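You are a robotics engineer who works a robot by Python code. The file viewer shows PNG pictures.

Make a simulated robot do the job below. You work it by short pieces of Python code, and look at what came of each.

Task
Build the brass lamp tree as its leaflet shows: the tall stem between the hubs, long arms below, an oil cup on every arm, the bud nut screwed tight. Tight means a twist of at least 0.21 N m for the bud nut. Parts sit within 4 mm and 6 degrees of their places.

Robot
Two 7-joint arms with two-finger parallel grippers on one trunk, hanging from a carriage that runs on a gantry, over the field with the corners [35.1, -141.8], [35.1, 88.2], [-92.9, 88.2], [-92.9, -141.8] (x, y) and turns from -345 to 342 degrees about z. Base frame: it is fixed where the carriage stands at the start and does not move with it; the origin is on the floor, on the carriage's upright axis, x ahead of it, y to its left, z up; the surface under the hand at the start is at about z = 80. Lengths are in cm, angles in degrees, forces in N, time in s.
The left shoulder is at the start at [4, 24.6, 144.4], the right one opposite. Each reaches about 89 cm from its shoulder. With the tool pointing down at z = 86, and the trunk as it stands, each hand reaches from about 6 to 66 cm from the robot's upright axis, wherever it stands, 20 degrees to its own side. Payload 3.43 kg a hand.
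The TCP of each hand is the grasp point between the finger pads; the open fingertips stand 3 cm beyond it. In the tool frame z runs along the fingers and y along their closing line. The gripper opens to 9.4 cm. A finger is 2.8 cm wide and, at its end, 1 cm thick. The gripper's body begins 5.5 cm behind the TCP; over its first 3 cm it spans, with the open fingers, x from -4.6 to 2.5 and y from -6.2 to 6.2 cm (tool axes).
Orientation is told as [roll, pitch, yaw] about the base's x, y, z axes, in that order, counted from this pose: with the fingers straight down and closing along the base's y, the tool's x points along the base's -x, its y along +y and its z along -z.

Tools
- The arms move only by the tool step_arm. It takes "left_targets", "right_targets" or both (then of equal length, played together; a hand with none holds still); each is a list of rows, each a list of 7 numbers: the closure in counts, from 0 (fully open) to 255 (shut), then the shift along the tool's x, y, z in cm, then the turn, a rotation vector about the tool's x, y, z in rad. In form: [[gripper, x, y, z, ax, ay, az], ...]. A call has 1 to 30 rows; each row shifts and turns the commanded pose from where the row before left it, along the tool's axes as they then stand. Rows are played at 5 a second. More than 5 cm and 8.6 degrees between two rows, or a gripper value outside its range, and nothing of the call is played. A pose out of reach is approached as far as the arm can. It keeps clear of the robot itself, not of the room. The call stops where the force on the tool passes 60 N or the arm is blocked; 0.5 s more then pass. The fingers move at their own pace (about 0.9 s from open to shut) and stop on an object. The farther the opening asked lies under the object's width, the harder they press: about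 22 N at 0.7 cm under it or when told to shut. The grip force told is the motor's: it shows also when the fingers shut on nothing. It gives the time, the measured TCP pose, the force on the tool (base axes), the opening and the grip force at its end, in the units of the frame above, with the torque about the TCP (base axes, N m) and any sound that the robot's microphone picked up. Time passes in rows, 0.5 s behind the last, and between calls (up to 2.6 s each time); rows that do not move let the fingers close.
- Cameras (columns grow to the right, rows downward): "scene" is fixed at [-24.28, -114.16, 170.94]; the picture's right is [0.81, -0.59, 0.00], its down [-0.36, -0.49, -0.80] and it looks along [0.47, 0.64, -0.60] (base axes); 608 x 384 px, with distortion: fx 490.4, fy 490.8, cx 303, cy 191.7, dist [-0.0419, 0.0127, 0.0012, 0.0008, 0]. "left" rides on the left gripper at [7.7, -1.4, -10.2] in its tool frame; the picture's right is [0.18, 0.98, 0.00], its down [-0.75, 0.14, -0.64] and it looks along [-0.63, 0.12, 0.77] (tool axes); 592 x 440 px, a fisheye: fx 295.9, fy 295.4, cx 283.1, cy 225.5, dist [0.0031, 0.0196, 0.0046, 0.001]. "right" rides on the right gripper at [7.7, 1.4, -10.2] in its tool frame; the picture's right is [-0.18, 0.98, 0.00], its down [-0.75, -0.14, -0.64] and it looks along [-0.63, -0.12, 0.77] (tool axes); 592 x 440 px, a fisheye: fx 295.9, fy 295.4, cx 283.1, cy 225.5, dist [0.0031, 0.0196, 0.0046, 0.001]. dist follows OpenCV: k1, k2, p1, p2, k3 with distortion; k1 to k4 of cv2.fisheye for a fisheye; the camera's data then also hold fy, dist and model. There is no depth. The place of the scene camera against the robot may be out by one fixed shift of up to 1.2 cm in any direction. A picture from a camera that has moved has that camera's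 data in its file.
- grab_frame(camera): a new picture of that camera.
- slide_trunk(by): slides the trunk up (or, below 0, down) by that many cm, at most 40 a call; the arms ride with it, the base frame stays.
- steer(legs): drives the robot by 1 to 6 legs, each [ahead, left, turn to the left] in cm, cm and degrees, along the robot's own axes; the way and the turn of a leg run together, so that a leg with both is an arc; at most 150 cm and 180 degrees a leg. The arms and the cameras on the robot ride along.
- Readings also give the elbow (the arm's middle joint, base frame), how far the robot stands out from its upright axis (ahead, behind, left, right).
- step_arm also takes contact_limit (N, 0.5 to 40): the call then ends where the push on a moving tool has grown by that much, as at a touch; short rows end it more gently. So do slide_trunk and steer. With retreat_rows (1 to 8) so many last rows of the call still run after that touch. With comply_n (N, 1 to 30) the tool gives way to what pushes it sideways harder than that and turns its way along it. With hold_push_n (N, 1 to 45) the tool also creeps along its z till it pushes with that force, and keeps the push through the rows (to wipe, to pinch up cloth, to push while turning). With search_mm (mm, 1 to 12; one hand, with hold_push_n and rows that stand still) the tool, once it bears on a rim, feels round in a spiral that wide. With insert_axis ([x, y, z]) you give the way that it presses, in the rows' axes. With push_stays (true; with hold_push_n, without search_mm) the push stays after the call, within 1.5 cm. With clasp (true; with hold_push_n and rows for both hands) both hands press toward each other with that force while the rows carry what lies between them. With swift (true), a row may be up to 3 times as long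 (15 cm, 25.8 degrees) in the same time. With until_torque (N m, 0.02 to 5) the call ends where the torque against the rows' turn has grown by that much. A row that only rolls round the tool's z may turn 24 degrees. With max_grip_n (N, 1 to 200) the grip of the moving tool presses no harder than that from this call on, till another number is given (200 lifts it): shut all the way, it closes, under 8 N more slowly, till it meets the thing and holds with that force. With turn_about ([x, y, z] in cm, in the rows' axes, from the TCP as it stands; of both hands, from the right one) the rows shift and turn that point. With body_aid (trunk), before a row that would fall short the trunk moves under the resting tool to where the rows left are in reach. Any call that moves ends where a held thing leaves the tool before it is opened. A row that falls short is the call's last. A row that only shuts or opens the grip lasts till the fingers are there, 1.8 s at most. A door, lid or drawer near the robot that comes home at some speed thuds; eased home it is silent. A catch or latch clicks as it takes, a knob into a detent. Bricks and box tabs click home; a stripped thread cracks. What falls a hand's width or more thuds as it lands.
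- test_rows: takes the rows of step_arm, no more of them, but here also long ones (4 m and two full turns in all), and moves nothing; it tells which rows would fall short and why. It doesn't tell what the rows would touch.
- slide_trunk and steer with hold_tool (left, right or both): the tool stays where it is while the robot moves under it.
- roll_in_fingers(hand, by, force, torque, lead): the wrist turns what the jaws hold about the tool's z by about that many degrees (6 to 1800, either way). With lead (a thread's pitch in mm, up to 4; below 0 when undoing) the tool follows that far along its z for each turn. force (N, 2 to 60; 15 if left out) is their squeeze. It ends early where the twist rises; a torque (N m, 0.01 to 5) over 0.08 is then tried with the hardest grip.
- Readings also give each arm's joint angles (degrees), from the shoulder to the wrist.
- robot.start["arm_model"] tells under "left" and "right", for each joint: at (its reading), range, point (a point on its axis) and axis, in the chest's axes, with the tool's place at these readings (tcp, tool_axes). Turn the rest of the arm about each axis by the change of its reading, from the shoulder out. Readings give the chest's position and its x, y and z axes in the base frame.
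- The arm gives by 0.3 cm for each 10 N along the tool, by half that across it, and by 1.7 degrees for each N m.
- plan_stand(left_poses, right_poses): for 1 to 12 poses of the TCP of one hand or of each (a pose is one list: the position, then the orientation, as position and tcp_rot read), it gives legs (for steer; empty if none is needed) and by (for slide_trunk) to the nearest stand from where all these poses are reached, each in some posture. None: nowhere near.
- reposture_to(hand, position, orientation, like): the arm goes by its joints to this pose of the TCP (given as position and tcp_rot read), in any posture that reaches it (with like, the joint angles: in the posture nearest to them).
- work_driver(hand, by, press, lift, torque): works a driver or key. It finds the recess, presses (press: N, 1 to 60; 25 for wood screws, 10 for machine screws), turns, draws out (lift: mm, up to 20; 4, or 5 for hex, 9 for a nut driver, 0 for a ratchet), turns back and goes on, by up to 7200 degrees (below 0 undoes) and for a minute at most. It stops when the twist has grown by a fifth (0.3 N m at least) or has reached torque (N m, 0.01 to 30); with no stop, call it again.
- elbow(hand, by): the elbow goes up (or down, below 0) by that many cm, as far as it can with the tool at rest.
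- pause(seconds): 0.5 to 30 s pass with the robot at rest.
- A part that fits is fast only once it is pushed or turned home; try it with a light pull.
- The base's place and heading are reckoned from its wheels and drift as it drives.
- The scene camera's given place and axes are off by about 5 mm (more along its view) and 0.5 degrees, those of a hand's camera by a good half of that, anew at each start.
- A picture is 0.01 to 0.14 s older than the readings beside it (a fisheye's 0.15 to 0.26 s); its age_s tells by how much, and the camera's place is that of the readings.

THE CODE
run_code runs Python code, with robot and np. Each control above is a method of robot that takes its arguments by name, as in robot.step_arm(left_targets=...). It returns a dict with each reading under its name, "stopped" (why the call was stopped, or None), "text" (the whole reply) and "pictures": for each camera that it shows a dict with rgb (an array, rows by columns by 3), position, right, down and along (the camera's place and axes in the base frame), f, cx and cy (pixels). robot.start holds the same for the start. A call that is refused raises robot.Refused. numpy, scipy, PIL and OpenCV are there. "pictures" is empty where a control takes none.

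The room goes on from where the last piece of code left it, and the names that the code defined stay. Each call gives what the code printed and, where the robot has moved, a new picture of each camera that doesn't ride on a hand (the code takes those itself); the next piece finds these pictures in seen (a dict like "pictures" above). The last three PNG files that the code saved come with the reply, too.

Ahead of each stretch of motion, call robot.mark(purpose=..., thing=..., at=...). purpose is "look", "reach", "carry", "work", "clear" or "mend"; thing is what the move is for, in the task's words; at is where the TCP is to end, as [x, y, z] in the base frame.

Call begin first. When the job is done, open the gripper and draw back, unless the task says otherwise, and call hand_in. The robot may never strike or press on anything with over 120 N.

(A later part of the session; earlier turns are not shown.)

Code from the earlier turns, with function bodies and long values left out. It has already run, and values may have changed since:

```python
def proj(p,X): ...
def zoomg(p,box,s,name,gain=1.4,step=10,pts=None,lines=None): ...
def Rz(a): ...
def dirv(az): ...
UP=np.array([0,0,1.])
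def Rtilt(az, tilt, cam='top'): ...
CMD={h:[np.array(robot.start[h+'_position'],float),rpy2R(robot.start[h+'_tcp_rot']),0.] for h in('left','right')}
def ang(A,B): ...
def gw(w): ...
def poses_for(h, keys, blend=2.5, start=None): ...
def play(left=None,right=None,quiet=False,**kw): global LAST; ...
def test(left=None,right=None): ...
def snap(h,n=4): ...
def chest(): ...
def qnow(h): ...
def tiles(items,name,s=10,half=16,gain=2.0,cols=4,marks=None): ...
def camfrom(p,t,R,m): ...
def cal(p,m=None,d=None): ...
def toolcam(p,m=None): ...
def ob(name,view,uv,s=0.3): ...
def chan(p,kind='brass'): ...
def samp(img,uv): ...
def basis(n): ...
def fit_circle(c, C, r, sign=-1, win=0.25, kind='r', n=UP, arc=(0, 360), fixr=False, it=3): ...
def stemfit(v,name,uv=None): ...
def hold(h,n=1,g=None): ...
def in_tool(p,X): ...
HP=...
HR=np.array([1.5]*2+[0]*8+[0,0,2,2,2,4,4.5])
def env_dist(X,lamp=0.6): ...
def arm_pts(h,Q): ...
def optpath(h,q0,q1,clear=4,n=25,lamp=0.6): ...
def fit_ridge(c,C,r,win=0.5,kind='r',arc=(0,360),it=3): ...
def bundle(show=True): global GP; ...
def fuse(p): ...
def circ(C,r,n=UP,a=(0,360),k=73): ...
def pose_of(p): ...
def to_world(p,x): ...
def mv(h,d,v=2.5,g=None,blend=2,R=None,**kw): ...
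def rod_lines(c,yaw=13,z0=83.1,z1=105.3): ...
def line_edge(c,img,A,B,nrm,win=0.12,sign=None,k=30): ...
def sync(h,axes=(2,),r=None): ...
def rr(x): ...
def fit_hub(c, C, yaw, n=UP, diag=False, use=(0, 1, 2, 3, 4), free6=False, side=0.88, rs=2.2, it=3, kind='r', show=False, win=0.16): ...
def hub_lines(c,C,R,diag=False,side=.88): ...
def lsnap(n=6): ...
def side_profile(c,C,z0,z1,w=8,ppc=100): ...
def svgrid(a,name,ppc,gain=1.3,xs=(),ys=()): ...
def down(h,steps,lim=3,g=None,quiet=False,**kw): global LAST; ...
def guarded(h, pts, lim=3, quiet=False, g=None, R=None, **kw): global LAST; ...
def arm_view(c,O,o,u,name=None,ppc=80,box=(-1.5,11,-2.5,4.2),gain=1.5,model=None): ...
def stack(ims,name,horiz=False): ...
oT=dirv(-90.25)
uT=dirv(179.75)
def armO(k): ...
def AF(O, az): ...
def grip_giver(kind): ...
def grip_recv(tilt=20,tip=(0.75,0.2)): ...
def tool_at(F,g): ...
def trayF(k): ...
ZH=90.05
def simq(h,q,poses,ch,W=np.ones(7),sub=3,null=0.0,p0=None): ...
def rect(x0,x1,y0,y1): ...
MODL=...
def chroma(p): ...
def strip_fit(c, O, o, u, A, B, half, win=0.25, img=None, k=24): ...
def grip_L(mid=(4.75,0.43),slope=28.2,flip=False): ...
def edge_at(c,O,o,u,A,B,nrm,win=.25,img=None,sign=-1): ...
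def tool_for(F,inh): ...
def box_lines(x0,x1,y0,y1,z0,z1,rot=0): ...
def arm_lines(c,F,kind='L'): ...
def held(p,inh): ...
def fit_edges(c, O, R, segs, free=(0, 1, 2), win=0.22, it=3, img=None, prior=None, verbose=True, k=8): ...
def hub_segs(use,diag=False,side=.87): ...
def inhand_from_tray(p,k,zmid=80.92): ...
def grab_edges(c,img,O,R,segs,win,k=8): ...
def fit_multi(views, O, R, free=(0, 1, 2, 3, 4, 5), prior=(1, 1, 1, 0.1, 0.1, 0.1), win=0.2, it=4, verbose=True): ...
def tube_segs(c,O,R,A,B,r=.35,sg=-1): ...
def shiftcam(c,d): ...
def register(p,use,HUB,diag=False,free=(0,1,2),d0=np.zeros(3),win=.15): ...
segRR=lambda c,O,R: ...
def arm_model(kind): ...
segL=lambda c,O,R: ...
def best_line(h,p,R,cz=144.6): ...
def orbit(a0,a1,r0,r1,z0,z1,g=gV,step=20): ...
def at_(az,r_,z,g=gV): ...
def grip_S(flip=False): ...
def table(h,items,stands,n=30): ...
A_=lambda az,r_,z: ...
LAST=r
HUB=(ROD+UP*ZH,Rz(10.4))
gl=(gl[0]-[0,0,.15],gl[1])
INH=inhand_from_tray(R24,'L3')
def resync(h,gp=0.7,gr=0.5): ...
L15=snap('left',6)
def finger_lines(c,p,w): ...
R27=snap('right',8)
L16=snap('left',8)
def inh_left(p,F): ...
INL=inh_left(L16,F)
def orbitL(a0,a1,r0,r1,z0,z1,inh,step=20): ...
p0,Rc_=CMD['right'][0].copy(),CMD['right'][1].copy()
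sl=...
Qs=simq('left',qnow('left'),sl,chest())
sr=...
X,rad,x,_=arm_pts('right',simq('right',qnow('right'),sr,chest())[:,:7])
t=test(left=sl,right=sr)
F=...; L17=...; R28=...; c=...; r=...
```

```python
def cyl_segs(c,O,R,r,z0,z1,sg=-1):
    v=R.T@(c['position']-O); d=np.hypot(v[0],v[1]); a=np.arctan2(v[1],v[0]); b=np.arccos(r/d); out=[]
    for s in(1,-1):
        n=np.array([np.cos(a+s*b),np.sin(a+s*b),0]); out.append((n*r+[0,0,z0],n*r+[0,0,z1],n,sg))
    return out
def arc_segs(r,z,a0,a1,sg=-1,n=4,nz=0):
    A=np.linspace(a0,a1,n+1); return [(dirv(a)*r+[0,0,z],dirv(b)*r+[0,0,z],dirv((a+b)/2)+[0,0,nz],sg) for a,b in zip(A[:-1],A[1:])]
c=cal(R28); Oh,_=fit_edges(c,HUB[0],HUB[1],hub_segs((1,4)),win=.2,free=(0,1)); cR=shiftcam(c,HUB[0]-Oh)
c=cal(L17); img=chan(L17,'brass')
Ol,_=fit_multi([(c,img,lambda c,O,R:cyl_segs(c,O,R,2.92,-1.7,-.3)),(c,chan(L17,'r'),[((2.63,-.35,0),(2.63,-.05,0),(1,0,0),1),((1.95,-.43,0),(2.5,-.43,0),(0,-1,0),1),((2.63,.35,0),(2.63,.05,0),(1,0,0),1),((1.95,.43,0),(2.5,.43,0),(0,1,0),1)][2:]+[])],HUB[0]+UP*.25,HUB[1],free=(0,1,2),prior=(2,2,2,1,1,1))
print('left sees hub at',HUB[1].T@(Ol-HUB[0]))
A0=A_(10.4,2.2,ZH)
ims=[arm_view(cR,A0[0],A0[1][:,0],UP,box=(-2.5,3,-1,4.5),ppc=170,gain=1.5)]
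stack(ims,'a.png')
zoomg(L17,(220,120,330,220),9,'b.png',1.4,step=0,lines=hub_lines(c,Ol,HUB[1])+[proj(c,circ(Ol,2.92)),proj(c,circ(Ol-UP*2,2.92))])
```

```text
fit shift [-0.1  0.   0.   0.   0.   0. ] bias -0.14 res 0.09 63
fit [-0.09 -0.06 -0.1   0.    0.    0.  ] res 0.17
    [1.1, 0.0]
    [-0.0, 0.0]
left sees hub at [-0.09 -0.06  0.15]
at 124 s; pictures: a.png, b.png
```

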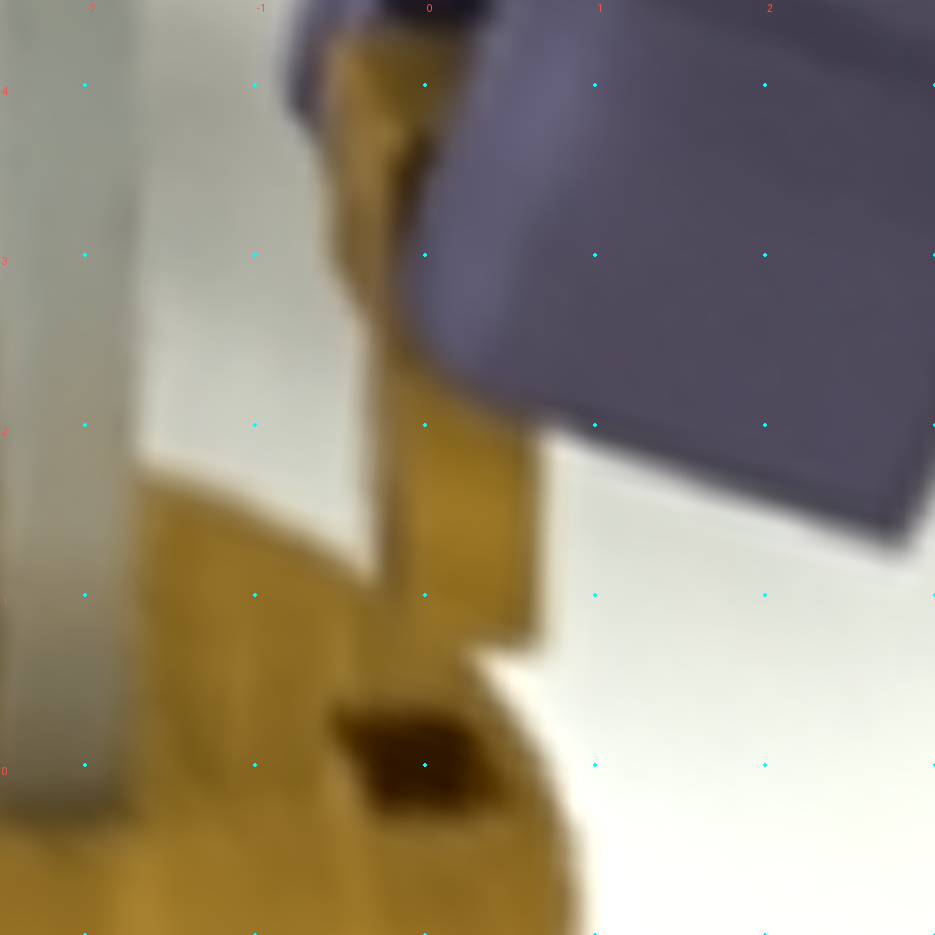

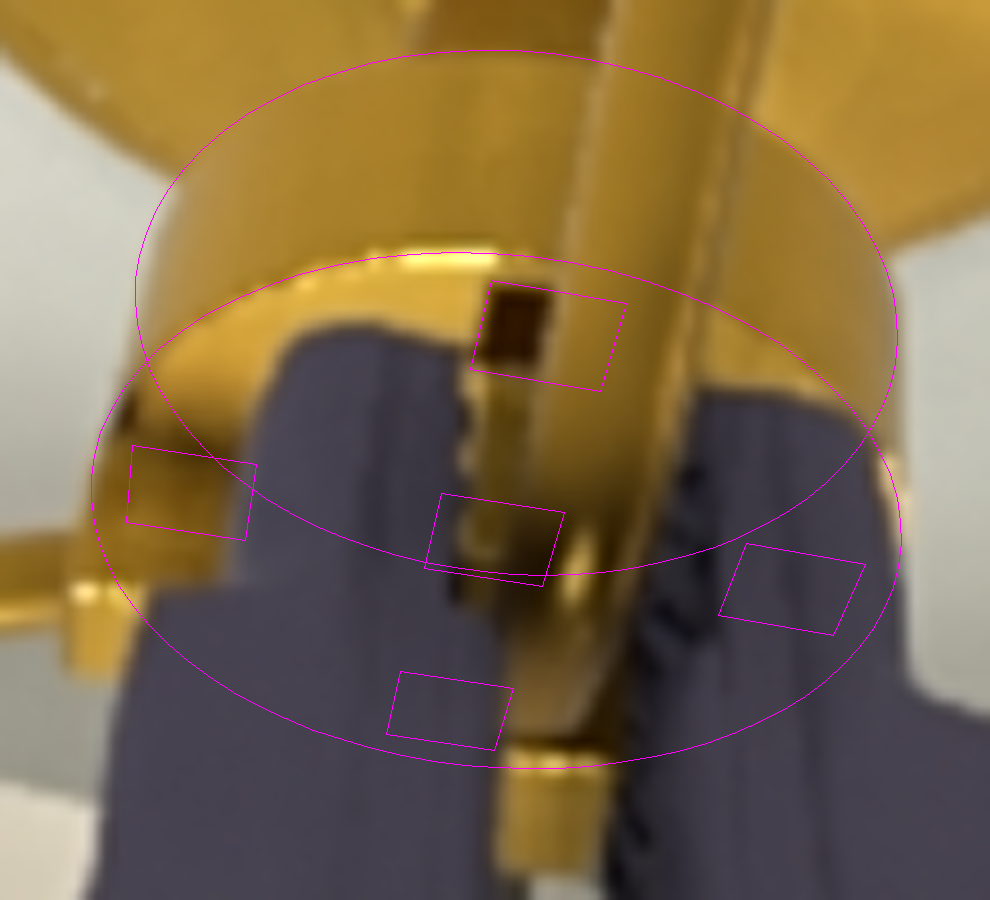

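```python
e=-dirv(10.4)*0.2-dirv(100.4)*0.03
r=guarded('left',[(e-UP*0.3,0.18),(e-UP*1.2,0.1),(e-UP*2.1,0.22),(e-UP*2.8,0.1)],lim=3)
R29=snap('right',6); L18=snap('left',6)
zoomg(R29,(259,13,369,113),9,'a.png',1.4,step=0,lines=arm_lines(cR,A0))
zoomg(L18,(220,100,350,230),6,'b.png',1.4,step=0)
```

```text
t 129.2 stopped: stopped in row 22 (left hand): the force on the tool changed by as much as was asked; the commanded pose now lies on the row's line, as far along as the tool got chest [-0.02, -9.9, 144.55] []
left cmd [44.09  0.62 93.11] meas-cmd [ 0.11 -0.12  0.01] [-0.14  0.25  0.53] fk-cmd [ 0.15  0.05 -0.02] [-0.11  0.2   0.45]
   F [-0.5, 0.0, 1.1] T [-0.03, 0.02, 0.02] w 1.13 fg 21.8 q [  72   13 -112   64  -68   13  -27]
moved [-0.19 -0.07 -2.42] of [-0.19 -0.07 -2.8 ]
at 129 s; pictures: scene, a.png, b.png
```

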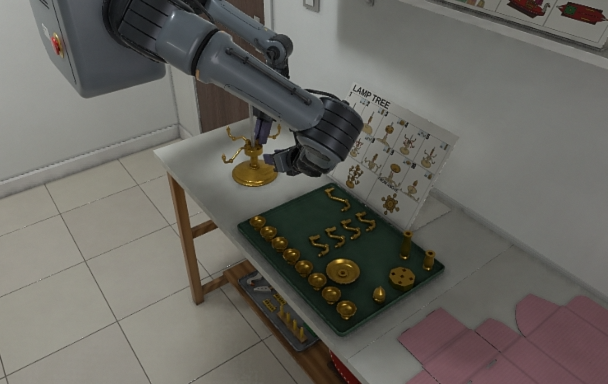

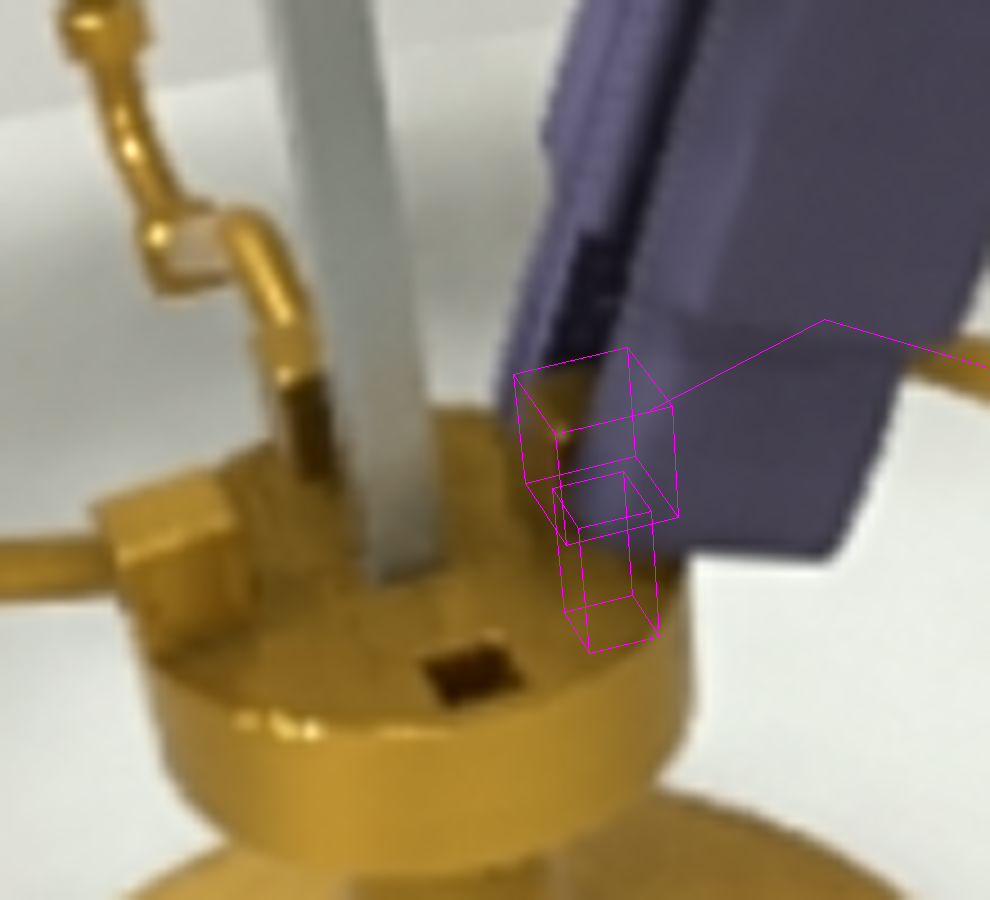

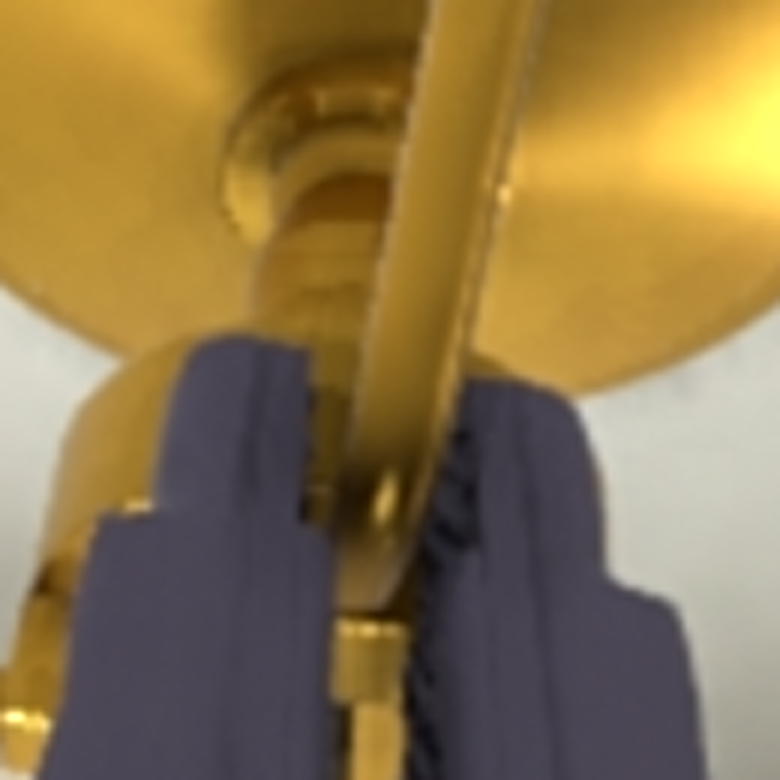

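```python
resync('left');resync('right')
p0,Rc_=CMD['left'][0].copy(),CMD['left'][1].copy()
gv=grip_recv(20,(0.65,0.25)); HF=A_(135,7,101.5); pv,Rv=tool_at(HF,gv)
sl=poses_for('left',[(None,None,gw(2.8),-1),(None,None,None,-1),(p0-Rc_[:,2]*5,None,None,2)]+orbit(10.4,135,4.5,8.5,96,106,gv)[:-1]+[(pv-Rv[:,2]*5,Rv,gw(3.4))],blend=2)
pk,Rk=tool_at(trayF('L4'),gl)
sr=poses_for('right',[([46,-24,93],Rtilt(105,30),None),(pk+UP*4.5,Rk,None),(pk+UP*3,Rk,None,1.5)],blend=2)
Qs=simq('right',qnow('right'),sr,chest()); X,rad,x,_=arm_pts('right',Qs[:,:7]); print((env_dist(X,3)-rad).min(1).round(1),Qs[-1].round())
t=test(left=sl,right=sr)
if 'every row' in t['text']:
    robot.mark(purpose='reach',thing='long arm',at=list(pk))
    r=play(left=sl,right=sr); R30=snap('right',6); c=cal(R30)
    print(strip_fit(c,armO('L4'),oT,uT,(3.3,1.2),(6.2,-.35),.35),strip_fit(c,armO('L4')+UP*.45,oT,uT,(0.0,-1.5),(0.0,-.3),.4))
    arm_view(c,armO('L4'),oT,uT,'a.png',ppc=80,model=MODL)
    L19=snap('left',6); zoomg(L19,(130,0,450,280),3,'b.png',1.2,step=0)
```

```text
[10.3 11.6 11.2 10.4  9.5  8.5  7.1  5.2  3.3  1.7  1.   0.8] [  73.   13. -129.   58.  -45.    6. -155.    0.]
test n=23: every row is in reach
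t 134.6 stopped: None chest [0.07, -10.05, 144.27] []
left cmd [ 33.17   7.33 109.27] meas-cmd [-0.1   0.1  -0.04] [-0.   -0.14  0.13] fk-cmd [ 0.17 -0.04 -0.09] [ 0.03 -0.21  0.1 ]
   F [-0.2, 0.4, -0.3] T [0.02, -0.01, -0.01] w 3.35 fg 0.0 q [ 67  59 -88 138 -67 -31 114]
right cmd [ 52.43 -27.73  86.57] meas-cmd [-0.1  -0.09 -0.07] [-0.09 -0.05  0.05] fk-cmd [-0.   -0.12 -0.16] [ 0.01 -0.03  0.08]
   F [-0.5, -0.6, 0.3] T [0.02, 0.03, 0.0] w 2.74 fg 0.1 q [  73   14 -129   58  -45    6 -155]
(array([4.79, 0.5 ]), np.float64(-28.102119289094503), np.float64(0.7376012025742775)) (array([ 0.21, -0.9 ]), np.float64(89.83360236899051), np.float64(0.8264129476881565))
at 135 s; pictures: scene, a.png, b.png
```

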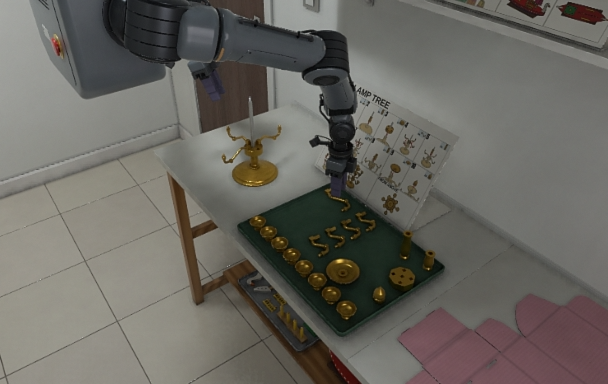

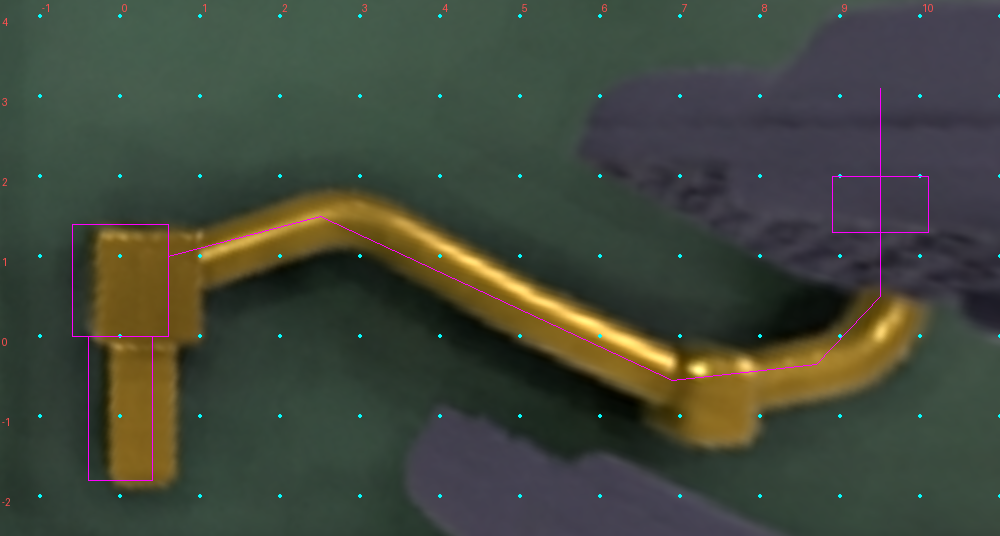

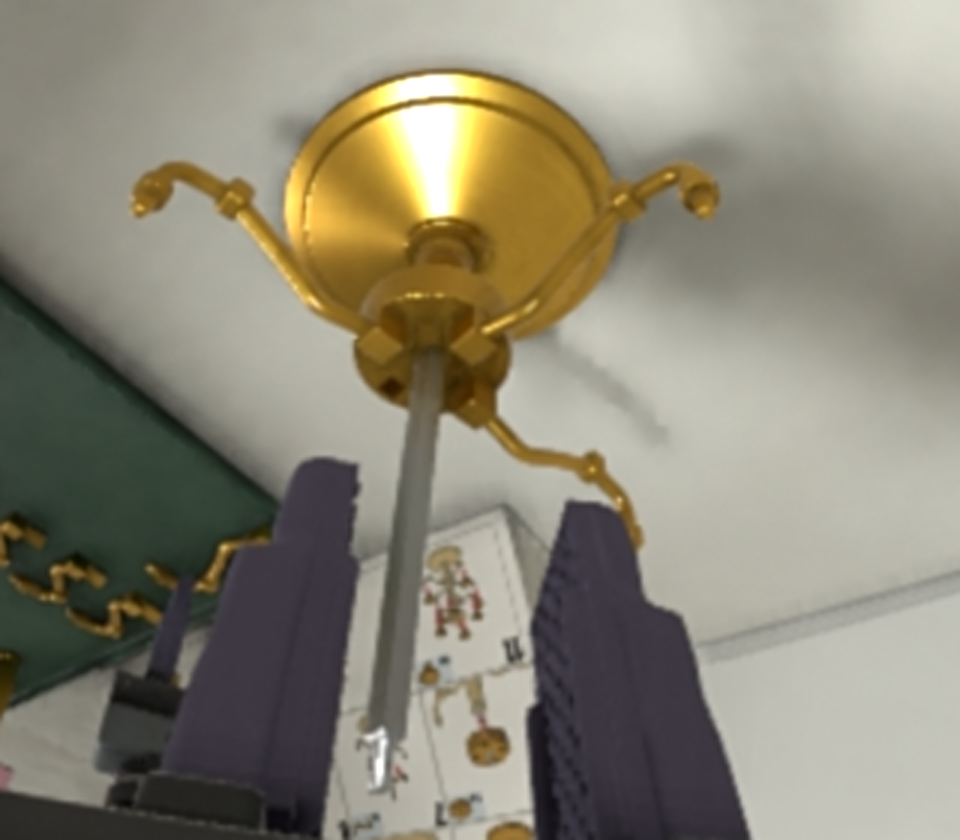

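```python
resync('right',1,.7)
gl=grip_L((4.93,0.425),28.0); gl=(gl[0]-[0,0,.17],gl[1]); pk,Rk=tool_at(trayF('L4'),gl)
X=pk+HP@Rk.T; print((env_dist(X)-HR).round(1))
r=play(right=poses_for('right',[(pk,Rk,gw(2.6),1.0)],blend=1.5))
r=play(right=hold('right',2,255))
R31=snap('right',6); INH=inhand_from_tray(R31,'L4'); print(INH[0])
resync('right'); ph,Rh_=tool_for(HF,INH); pk=CMD['right'][0]
sr=poses_for('right',[(pk+UP*5+[-1,0,0],None,None,2.2),([31,-17,100],Rtilt(75,55),None),(ph-Rh_[:,2]*6+dirv(135)*1.5,Rh_,None),(ph,Rh_,None,2.5)],blend=2)
t=test(right=sr)
if 'every row' in t['text']:
    robot.mark(purpose='carry',thing='long arm',at=list(ph)); r=play(right=sr)
    R32=snap('right',8); L20=snap('left',8); F=held(R32,INH); print(F[0],HF[0])
    c=cal(R32); zoomg(R32,(200,0,420,230),4,'a.png',1.3,step=10,lines=arm_lines(c,F))
    c=cal(L20); zoomg(L20,(170,0,400,280),4,'b.png',1.3,step=10,lines=arm_lines(c,F))
```

```text
[-0.9 -0.9  9.1 13.6  2.3  3.9  9.1 13.6  4.5  6.1  6.5  8.1 10.9 13.  12.2  7.2  8.8]
t 136.2 stopped: None chest [0.08, -10.06, 144.27] []
right cmd [ 52.39 -27.94  83.59] meas-cmd [0.07 0.22 0.12] [ 0.04  0.14 -0.05] fk-cmd [ 0.12 -0.04 -0.02] [-0.    0.11 -0.09]
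   F [0.0, 0.0, -0.5] T [-0.01, -0.03, 0.01] w 2.69 fg 0.0 q [  69   11 -130   51  -43    8 -156]
t 137.2 stopped: None chest [0.08, -10.06, 144.27] []
right cmd [ 52.39 -27.94  83.59] meas-cmd [0.06 0.21 0.12] [ 0.04  0.14 -0.05] fk-cmd [ 0.12 -0.04 -0.02] [-0.    0.11 -0.09]
   F [-0.4, -0.1, 0.7] T [0.0, 0.01, 0.02] w 0.64 fg 22.5 q [  69   11 -130   51  -43    8 -156]
peg [ 0.19 -0.9 ] 90.27 0.82 -1.88
[3.88 2.61 2.74]
test n=26: every row is in reach
t 142.9 stopped: None chest [0.01, -9.81, 144.54] []
right cmd [ 30.33   6.29 101.95] meas-cmd [ 0.05 -0.08  0.18] [ 0.16 -0.15 -0.08] fk-cmd [0.13 0.2  0.16] [ 0.21 -0.12  0.07]
   F [-1.0, 0.5, -0.9] T [-0.04, 0.04, 0.01] w 0.64 fg 22.1 q [  13   13  -95   90   48    0 -100]
[ 35.68   4.96 101.62] [ 35.56   4.94 101.5 ]
at 143 s; pictures: scene, a.png, b.png
```

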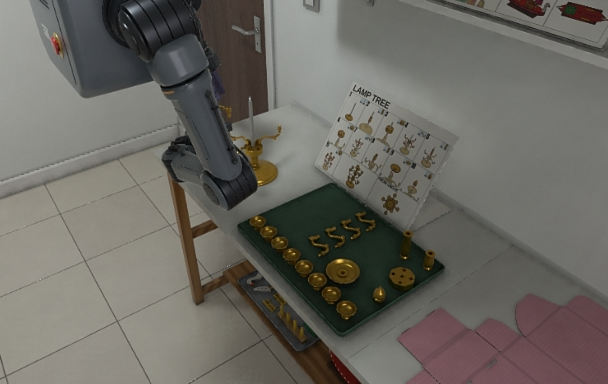

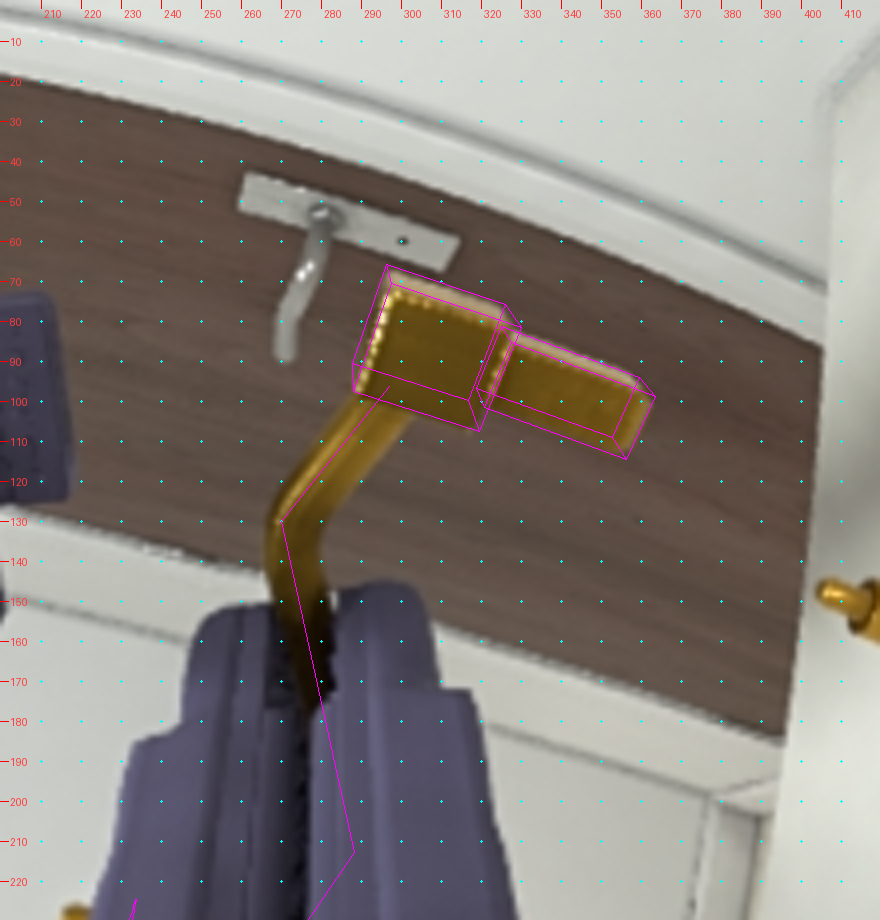

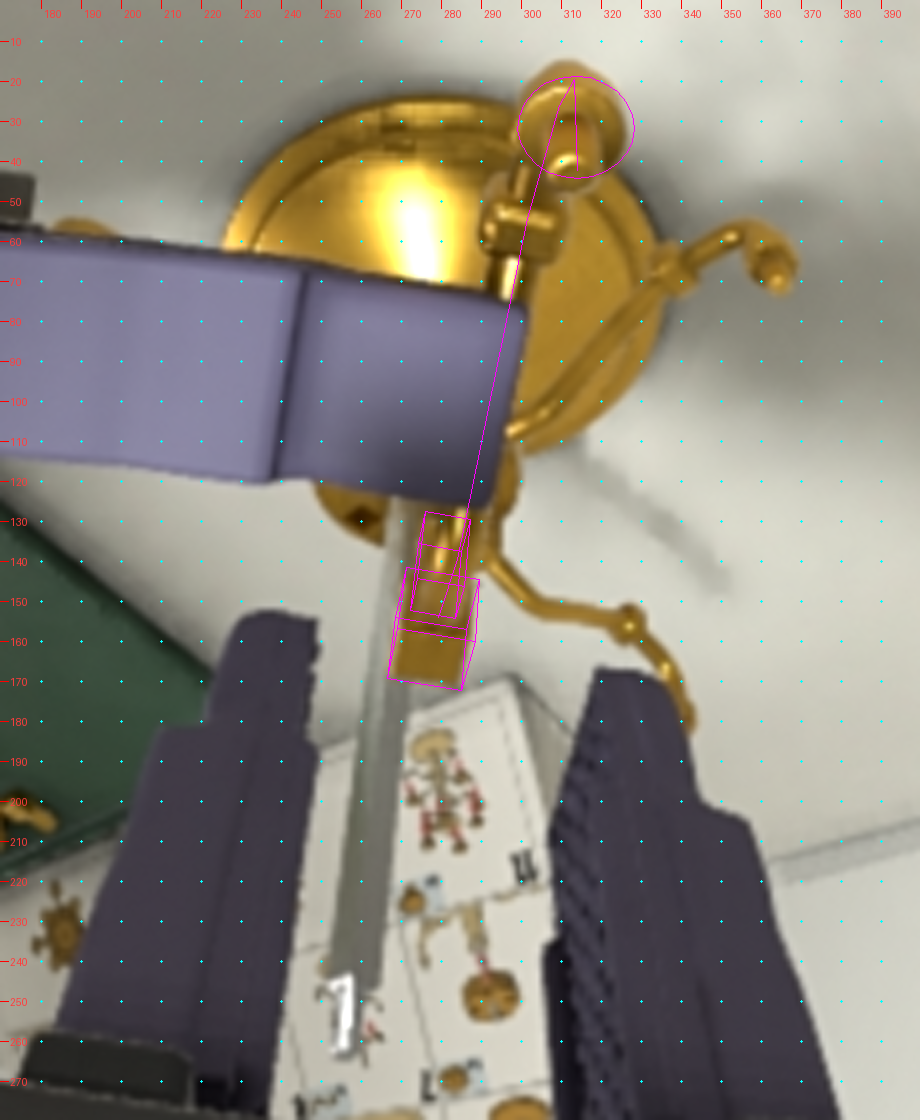

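```python
def handover(F,gv,w_open=2.4,thing='long arm'):
    resync('left'); pv,Rv=tool_at(F,gv); robot.mark(purpose='reach',thing=thing,at=list(pv))
    play(left=poses_for('left',[(pv-Rv[:,2]*1.5,Rv,gw(3.2),2.2),(pv,None,None,1)],blend=1.5),quiet=True)
    La=snap('left',3); print('block in left tool',in_tool(La,F[0]+F[1]@np.array([0,.7,0])),LAST['left_ft_force'],LAST['right_ft_force'])
    r=play(left=hold('left',1,255)); print(r['right_ft_force'],r['right_ft_torque'])
    assert 1.0<r['left_grip_width']<1.35
    robot.mark(purpose='clear',thing=thing,at=list(CMD['right'][0]))
    r=play(right=hold('right',1,gw(w_open)),quiet=True); print(r['left_ft_force'],r['left_grip_width'])
    return snap('right',8),snap('left',8)
R33,L21=handover(F,gv); F=held(R33,INH); INL=inh_left(L21,F); print(INL[0])
c=cal(R33); zoomg(R33,(200,0,420,230),4,'a.png',1.3,step=10,lines=arm_lines(c,F)+finger_lines(c,L21,1.24))
resync('left');resync('right')
p0,Rc_=CMD['right'][0].copy(),CMD['right'][1].copy()
sr=poses_for('right',[(p0-Rc_[:,2]*4,None,None,2),([26,-5,102],Rtilt(42,80)@Rz(35),gw(4.4),3,6),([27,-14,98.5],Rtilt(35,62),None,3,6)],blend=2)
sl=poses_for('left',[(None,None,None,-3)]+orbitL(135,10,7,5,101.8,98,INL)+orbitL(10,-79.6,5,2.8,98,94,INL)+[(*tool_for(A_(-79.6,2.2,ZH+1.72+0.8),INL),None,0.8)],blend=2)
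X,rad,x,_=arm_pts('right',simq('right',qnow('right'),sr,chest())[:,:7]); print((env_dist(X,3)-rad).min(1).round(1), X[:,2:13,2].min(1).round())
Qs=simq('left',qnow('left'),sl,chest()); X,rad,x,_=arm_pts('left',Qs[:,:7]); print((env_dist(X)-rad)[:,2:].min(1).round(1),(env_dist(X)-rad)[:,13:].min(1).round(1),Qs[-1].round())
t=test(left=sl,right=sr)
```

```text
Traceback (most recent call last):
  File "code76", line 11, in <module>
    R33,L21=handover(F,gv); F=held(R33,INH); INL=inh_left(L21,F); print(INL[0])
            ~~~~~~~~^^^^^^
  File "code76", line 5, in handover
    La=snap('left',3); print('block in left tool',in_tool(La,F[0]+F[1]@np.array([0,.7,0])),LAST['left_ft_force'],LAST['right_ft_force'])
                                                  ~~~~~~~^^^^^^^^^^^^^^^^^^^^^^^^^^^^^^^^^
  File "code21", line 3, in in_tool
    def in_tool(p,X): t,R=p['fused']; d=p.get('d',np.zeros(6)); return (rv(np.radians(d[3:]))@R).T@(np.array(X)-t-d[:3])
                          ~^^^^^^^^^
KeyError: 'fused'
at 145 s; pictures: scene
```

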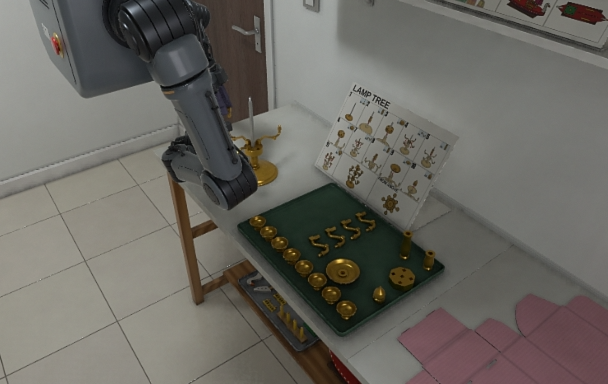

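```python
def in_tool(p,X): t,R=pose_of(p); return R.T@(np.array(X)-t)
def ho_reach(F,gv,thing):
    resync('left'); pv,Rv=tool_at(F,gv); robot.mark(purpose='reach',thing=thing,at=list(pv))
    play(left=poses_for('left',[(pv-Rv[:,2]*1.5,Rv,gw(3.2),2.2),(pv,None,None,1)],blend=1.5),quiet=True)
def ho_take(F,thing,w_open=2.4):
    La=snap('left',3); b=in_tool(La,F[0]+F[1]@np.array([0,.7,0])); print('block in left tool',b,LAST['left_ft_force'],LAST['right_ft_force'])
    assert abs(b[1])<0.3
    r=play(left=hold('left',1,255)); print(r['right_ft_force'],r['right_ft_torque'])
    assert 1.0<r['left_grip_width']<1.35
    robot.mark(purpose='clear',thing=thing,at=list(CMD['right'][0]))
    r=play(right=hold('right',1,gw(w_open)),quiet=True); print(r['left_ft_force'],r['left_grip_width'])
    return snap('right',8),snap('left',8)
R33,L21=ho_take(F,'long arm'); F=held(R33,INH); INL=inh_left(L21,F); print(INL[0])
c=cal(R33); zoomg(R33,(200,0,420,230),4,'a.png',1.3,step=10,lines=arm_lines(c,F)+finger_lines(c,L21,1.24))
resync('left');resync('right')
p0,Rc_=CMD['right'][0].copy(),CMD['right'][1].copy()
sr=poses_for('right',[(p0-Rc_[:,2]*4,None,None,2),([26,-5,102],Rtilt(42,80)@Rz(35),gw(4.4),3,6),([27,-14,98.5],Rtilt(35,62),None,3,6)],blend=2)
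sl=poses_for('left',[(None,None,None,-3)]+orbitL(135,10,7,5,101.8,98,INL)+orbitL(10,-79.6,5,2.8,98,94,INL)+[(*tool_for(A_(-79.6,2.2,ZH+1.72+0.8),INL),None,0.8)],blend=2)
X,rad,x,_=arm_pts('right',simq('right',qnow('right'),sr,chest())[:,:7]); print((env_dist(X,3)-rad).min(1).round(1), X[:,2:13,2].min(1).round())
Qs=simq('left',qnow('left'),sl,chest()); X,rad,x,_=arm_pts('left',Qs[:,:7]); print((env_dist(X)-rad)[:,2:].min(1).round(1),(env_dist(X)-rad)[:,13:].min(1).round(1),Qs[-1].round())
t=test(left=sl,right=sr)
```

```text
block in left tool [-0.8   0.01  2.72] [0.1, -0.5, 0.1] [0.6, -0.7, -0.3]
t 145.4 stopped: None chest [0.01, -9.81, 144.54] []
left cmd [ 34.48   6.13 104.69] meas-cmd [ 0.07  0.01 -0.11] [-0.02  0.27 -0.13] fk-cmd [-0.04  0.03 -0.11] [-0.17  0.14 -0.17]
   F [-0.1, 1.0, -0.4] T [0.02, 0.02, 0.01] w 1.13 fg 22.0 q [ 61  56 -90 130 -60 -35 106]
[0.8, 0.4, -0.5] [-0.02, 0.0, 0.02]
[0.2, -0.3, -0.3] 1.12
[-0.58  0.    3.38]
[ 4.8  4.9  5.1  5.   4.9  5.2  6.   6.9  7.9  8.7  9.7 10.6 10.9 11.4 11.8 12. ] [95. 95. 95. 96. 96. 96. 97. 97. 98. 98. 98. 98. 98. 97. 97. 97.]
[7.1 7.1 7.1 7.  6.8 6.6 6.4 6.2 5.9 5.7 5.5 5.2 5.  4.8 4.6 4.4 4.2 4.  3.8 3.6 3.3 3.1 2.9 2.7 2.6 2.4 2.2 2.  1.8 1.6 1.4 1.2 0.9 0.8] [11.9 11.9 11.9 11.8 11.6 11.4 11.2 11.  10.7 10.5  9.1  7.9  7.   6.3  5.9  5.6  5.   4.7  4.5  4.6  4.8  5.2  5.7  6.2  6.4  6.1  5.8  5.4  5.1  4.9  4.5
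  4.2  3.9  3.8] [  85.   -8. -132.   77.  -68.    6.  -83.    0.]
test n=34: every row is in reach
at 146 s; pictures: scene, a.png
```

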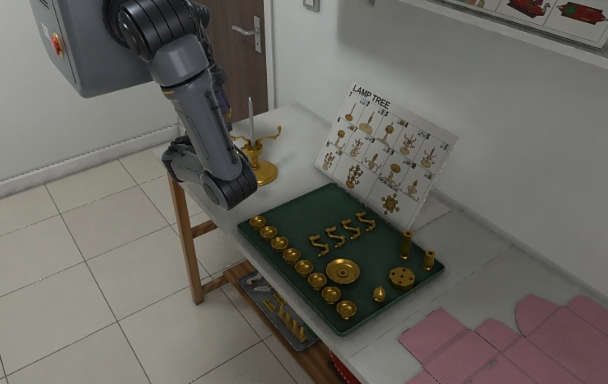

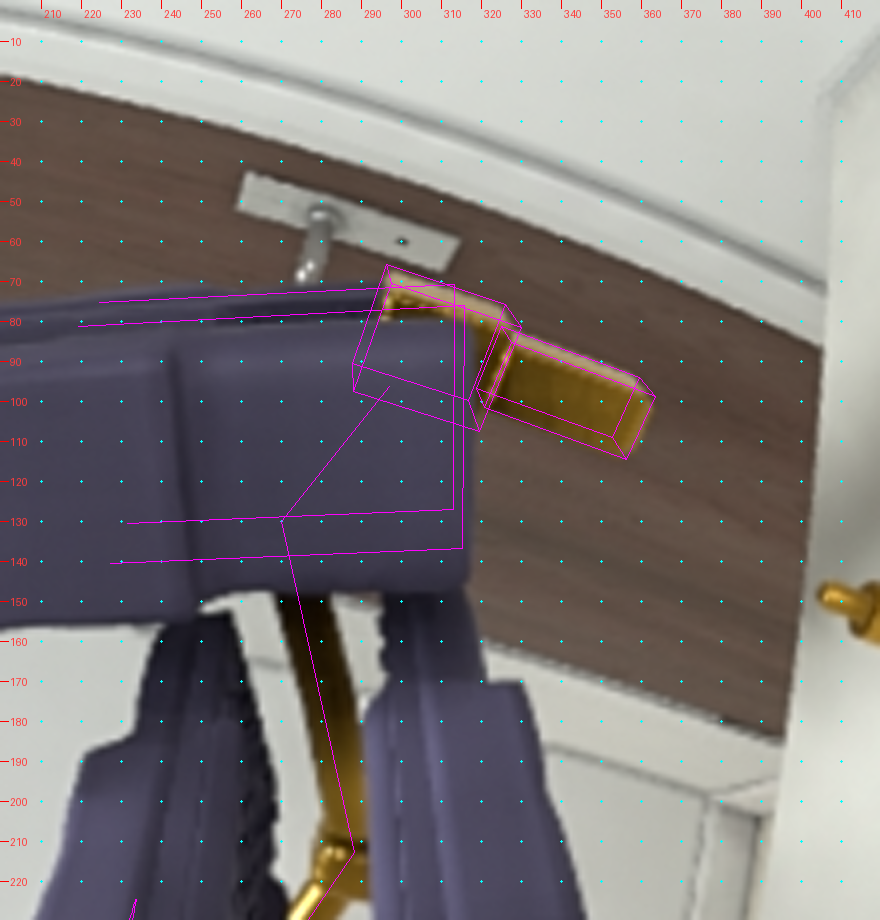

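```python
robot.mark(purpose='carry',thing='long arm',at=list(sl[-1][0]-UP*2.5))
r=play(left=sl,right=sr)
R34=snap('right',8); L22=snap('left',8); F=held(L22,INL); A0=A_(280.4,2.2,ZH); print(A0[1].T@(F[0]-A0[0]))
c=cal(L22); zoomg(L22,(220,100,350,230),8,'a.png',1.4,step=10,lines=arm_lines(c,F)[12:24]+hub_lines(c,*HUB)+[proj(c,circ(HUB[0],2.92))])
c=cal(R34); u,v=proj(c,HUB[0]).astype(int); print(u,v); zoomg(R34,(u-45,max(v-60,0),u+65,v+40),9,'b.png',1.4,step=10,lines=arm_lines(c,F)+hub_lines(c,*HUB))
arm_view(c,A0[0],A0[1][:,0],UP,'c.png',box=(-2.5,3,-1,4.5),ppc=170,gain=1.5); print(A0[1].T@(c['position']-A0[0]))
```

```text
t 153.8 stopped: None chest [0.06, -9.86, 144.06] []
left cmd [41.21 -3.84 95.55] meas-cmd [-0.06  0.01  0.05] [ 0.05  0.01 -0.2 ] fk-cmd [-0.   -0.04 -0.05] [ 0.16  0.08 -0.17]
   F [1.0, -0.8, -0.4] T [-0.02, 0.01, -0.02] w 1.12 fg 21.6 q [  86   -8 -133   78  -67    7  -83]
right cmd [ 27.  -14.   98.5] meas-cmd [-0.07 -0.09 -0.11] [-0.09  0.3  -0.32] fk-cmd [ 0.01  0.05 -0.22] [ 0.02  0.16 -0.27]
   F [0.5, 0.0, -0.1] T [-0.03, 0.01, 0.02] w 4.35 fg 0.0 q [  17   42 -105  119   57  -27 -161]
[0.05 2.55 0.  ]
242 80
[12.77 19.76 20.26]
at 154 s; pictures: scene, a.png, b.png, c.png
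```

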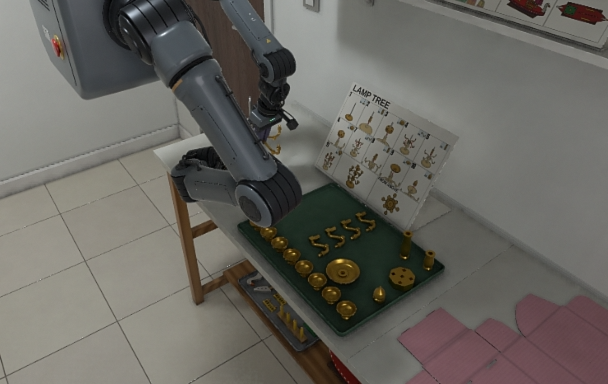

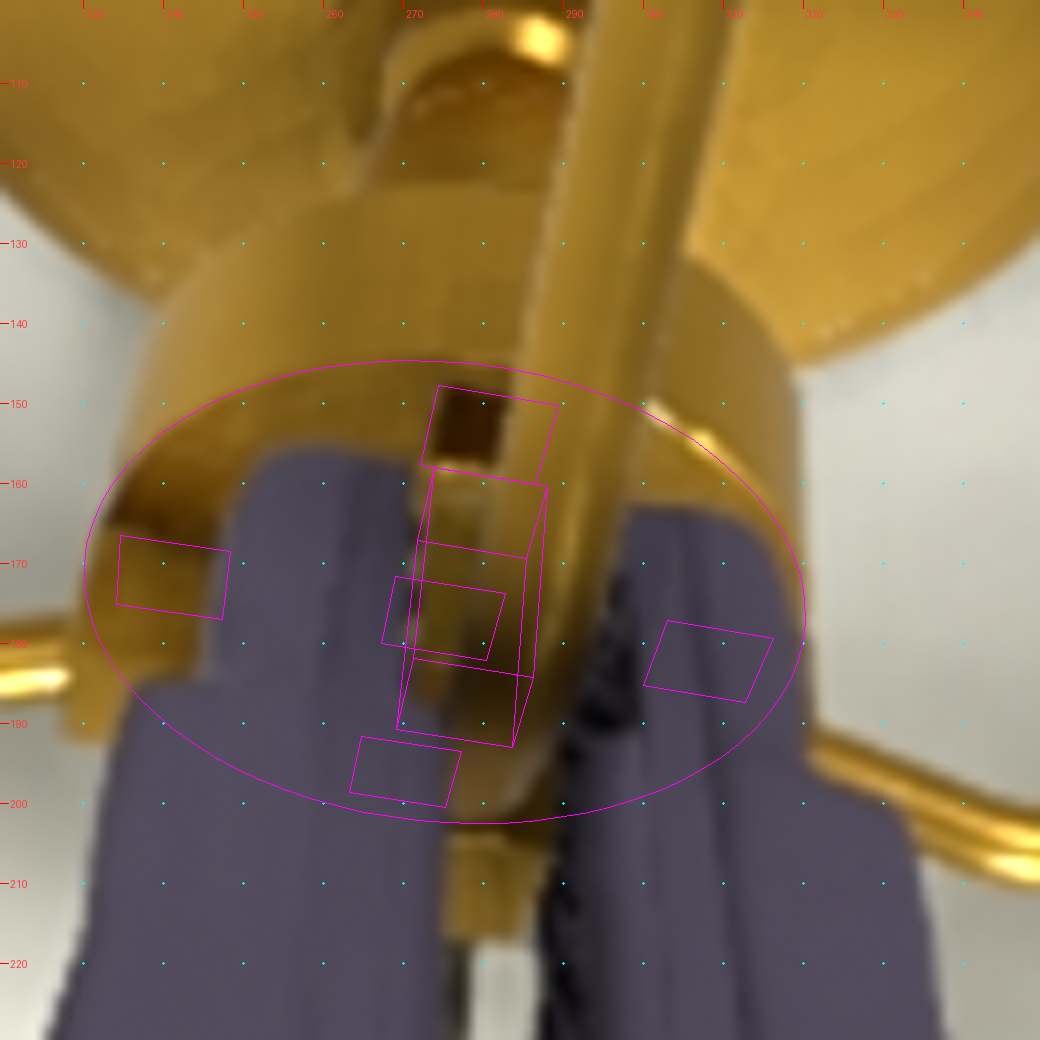

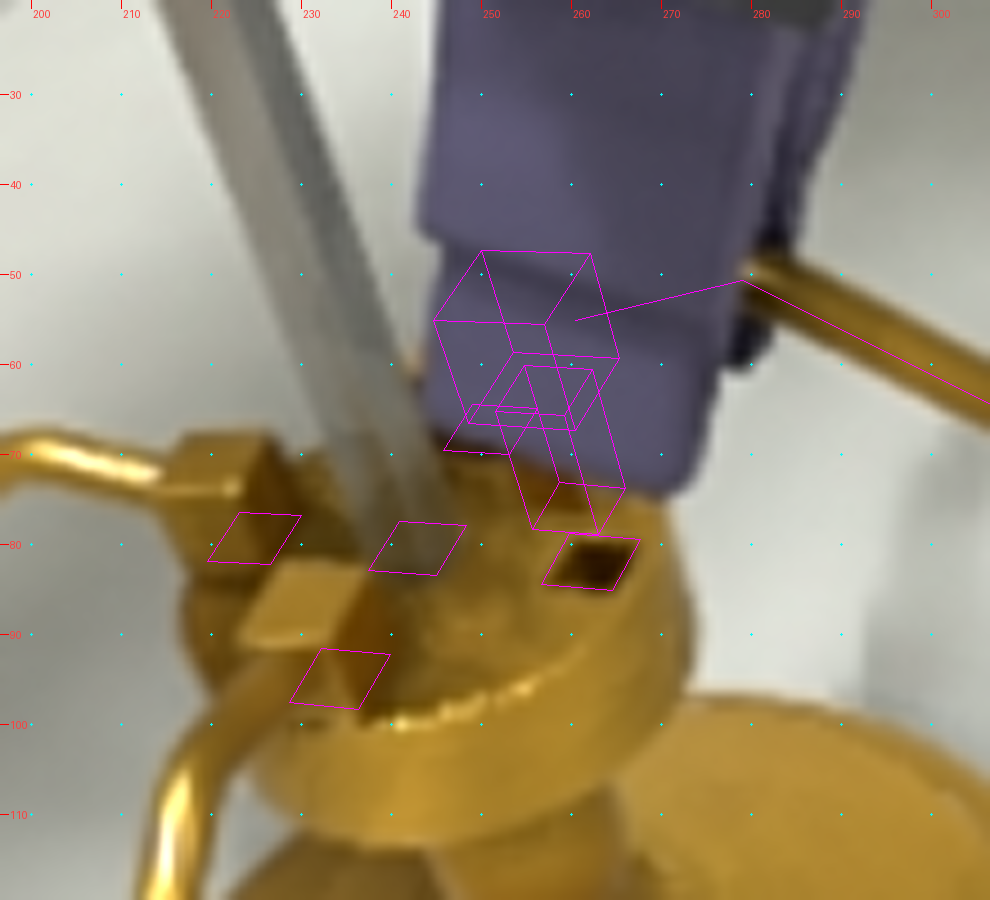

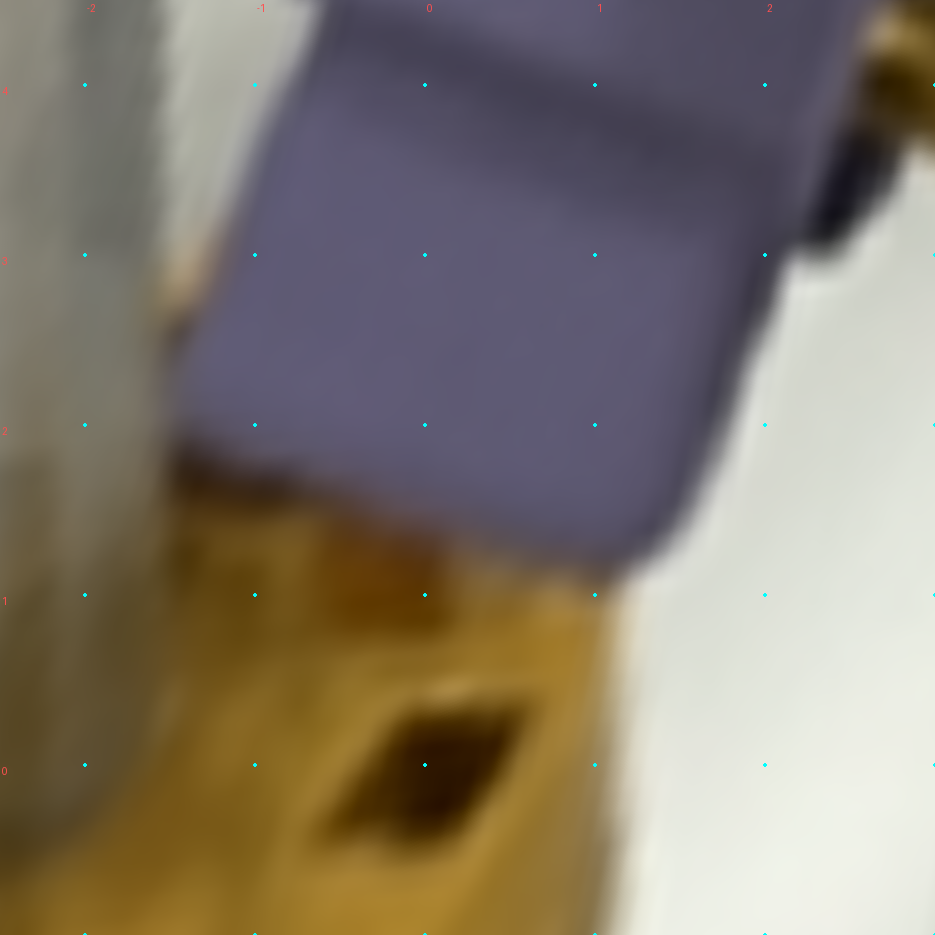

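```python
e=-dirv(280.4)*0.02
r=guarded('left',[(e-UP*0.4,0.2),(e-UP*1.3,0.1),(e-UP*2.2,0.22),(e-UP*2.9,0.1)],lim=3)
R35=snap('right',6); L23=snap('left',6)
zoomg(R35,(197,20,337,120),8,'a.png',1.4,step=0,lines=arm_lines(cal(R34),A0)[-2:])
zoomg(L23,(220,100,350,230),6,'b.png',1.4,step=0)
```

```text
t 156.1 stopped: stopped in row 9 (left hand): the force on the tool changed by as much as was asked; the commanded pose now lies on the row's line, as far along as the tool got chest [-0.02, -9.83, 144.52] []
left cmd [41.21 -3.82 94.82] meas-cmd [ 0.04 -0.02 -0.  ] [ 0.15  0.03 -0.2 ] fk-cmd [-0.08  0.06  0.  ] [ 0.22  0.05 -0.07]
   F [0.0, 0.4, 0.2] T [0.07, -0.03, -0.02] w 1.12 fg 21.9 q [  84   -8 -133   76  -68    6  -84]
moved [-0.    0.02 -0.73] of [-0.    0.02 -2.9 ]
at 156 s; pictures: scene, a.png, b.png
```

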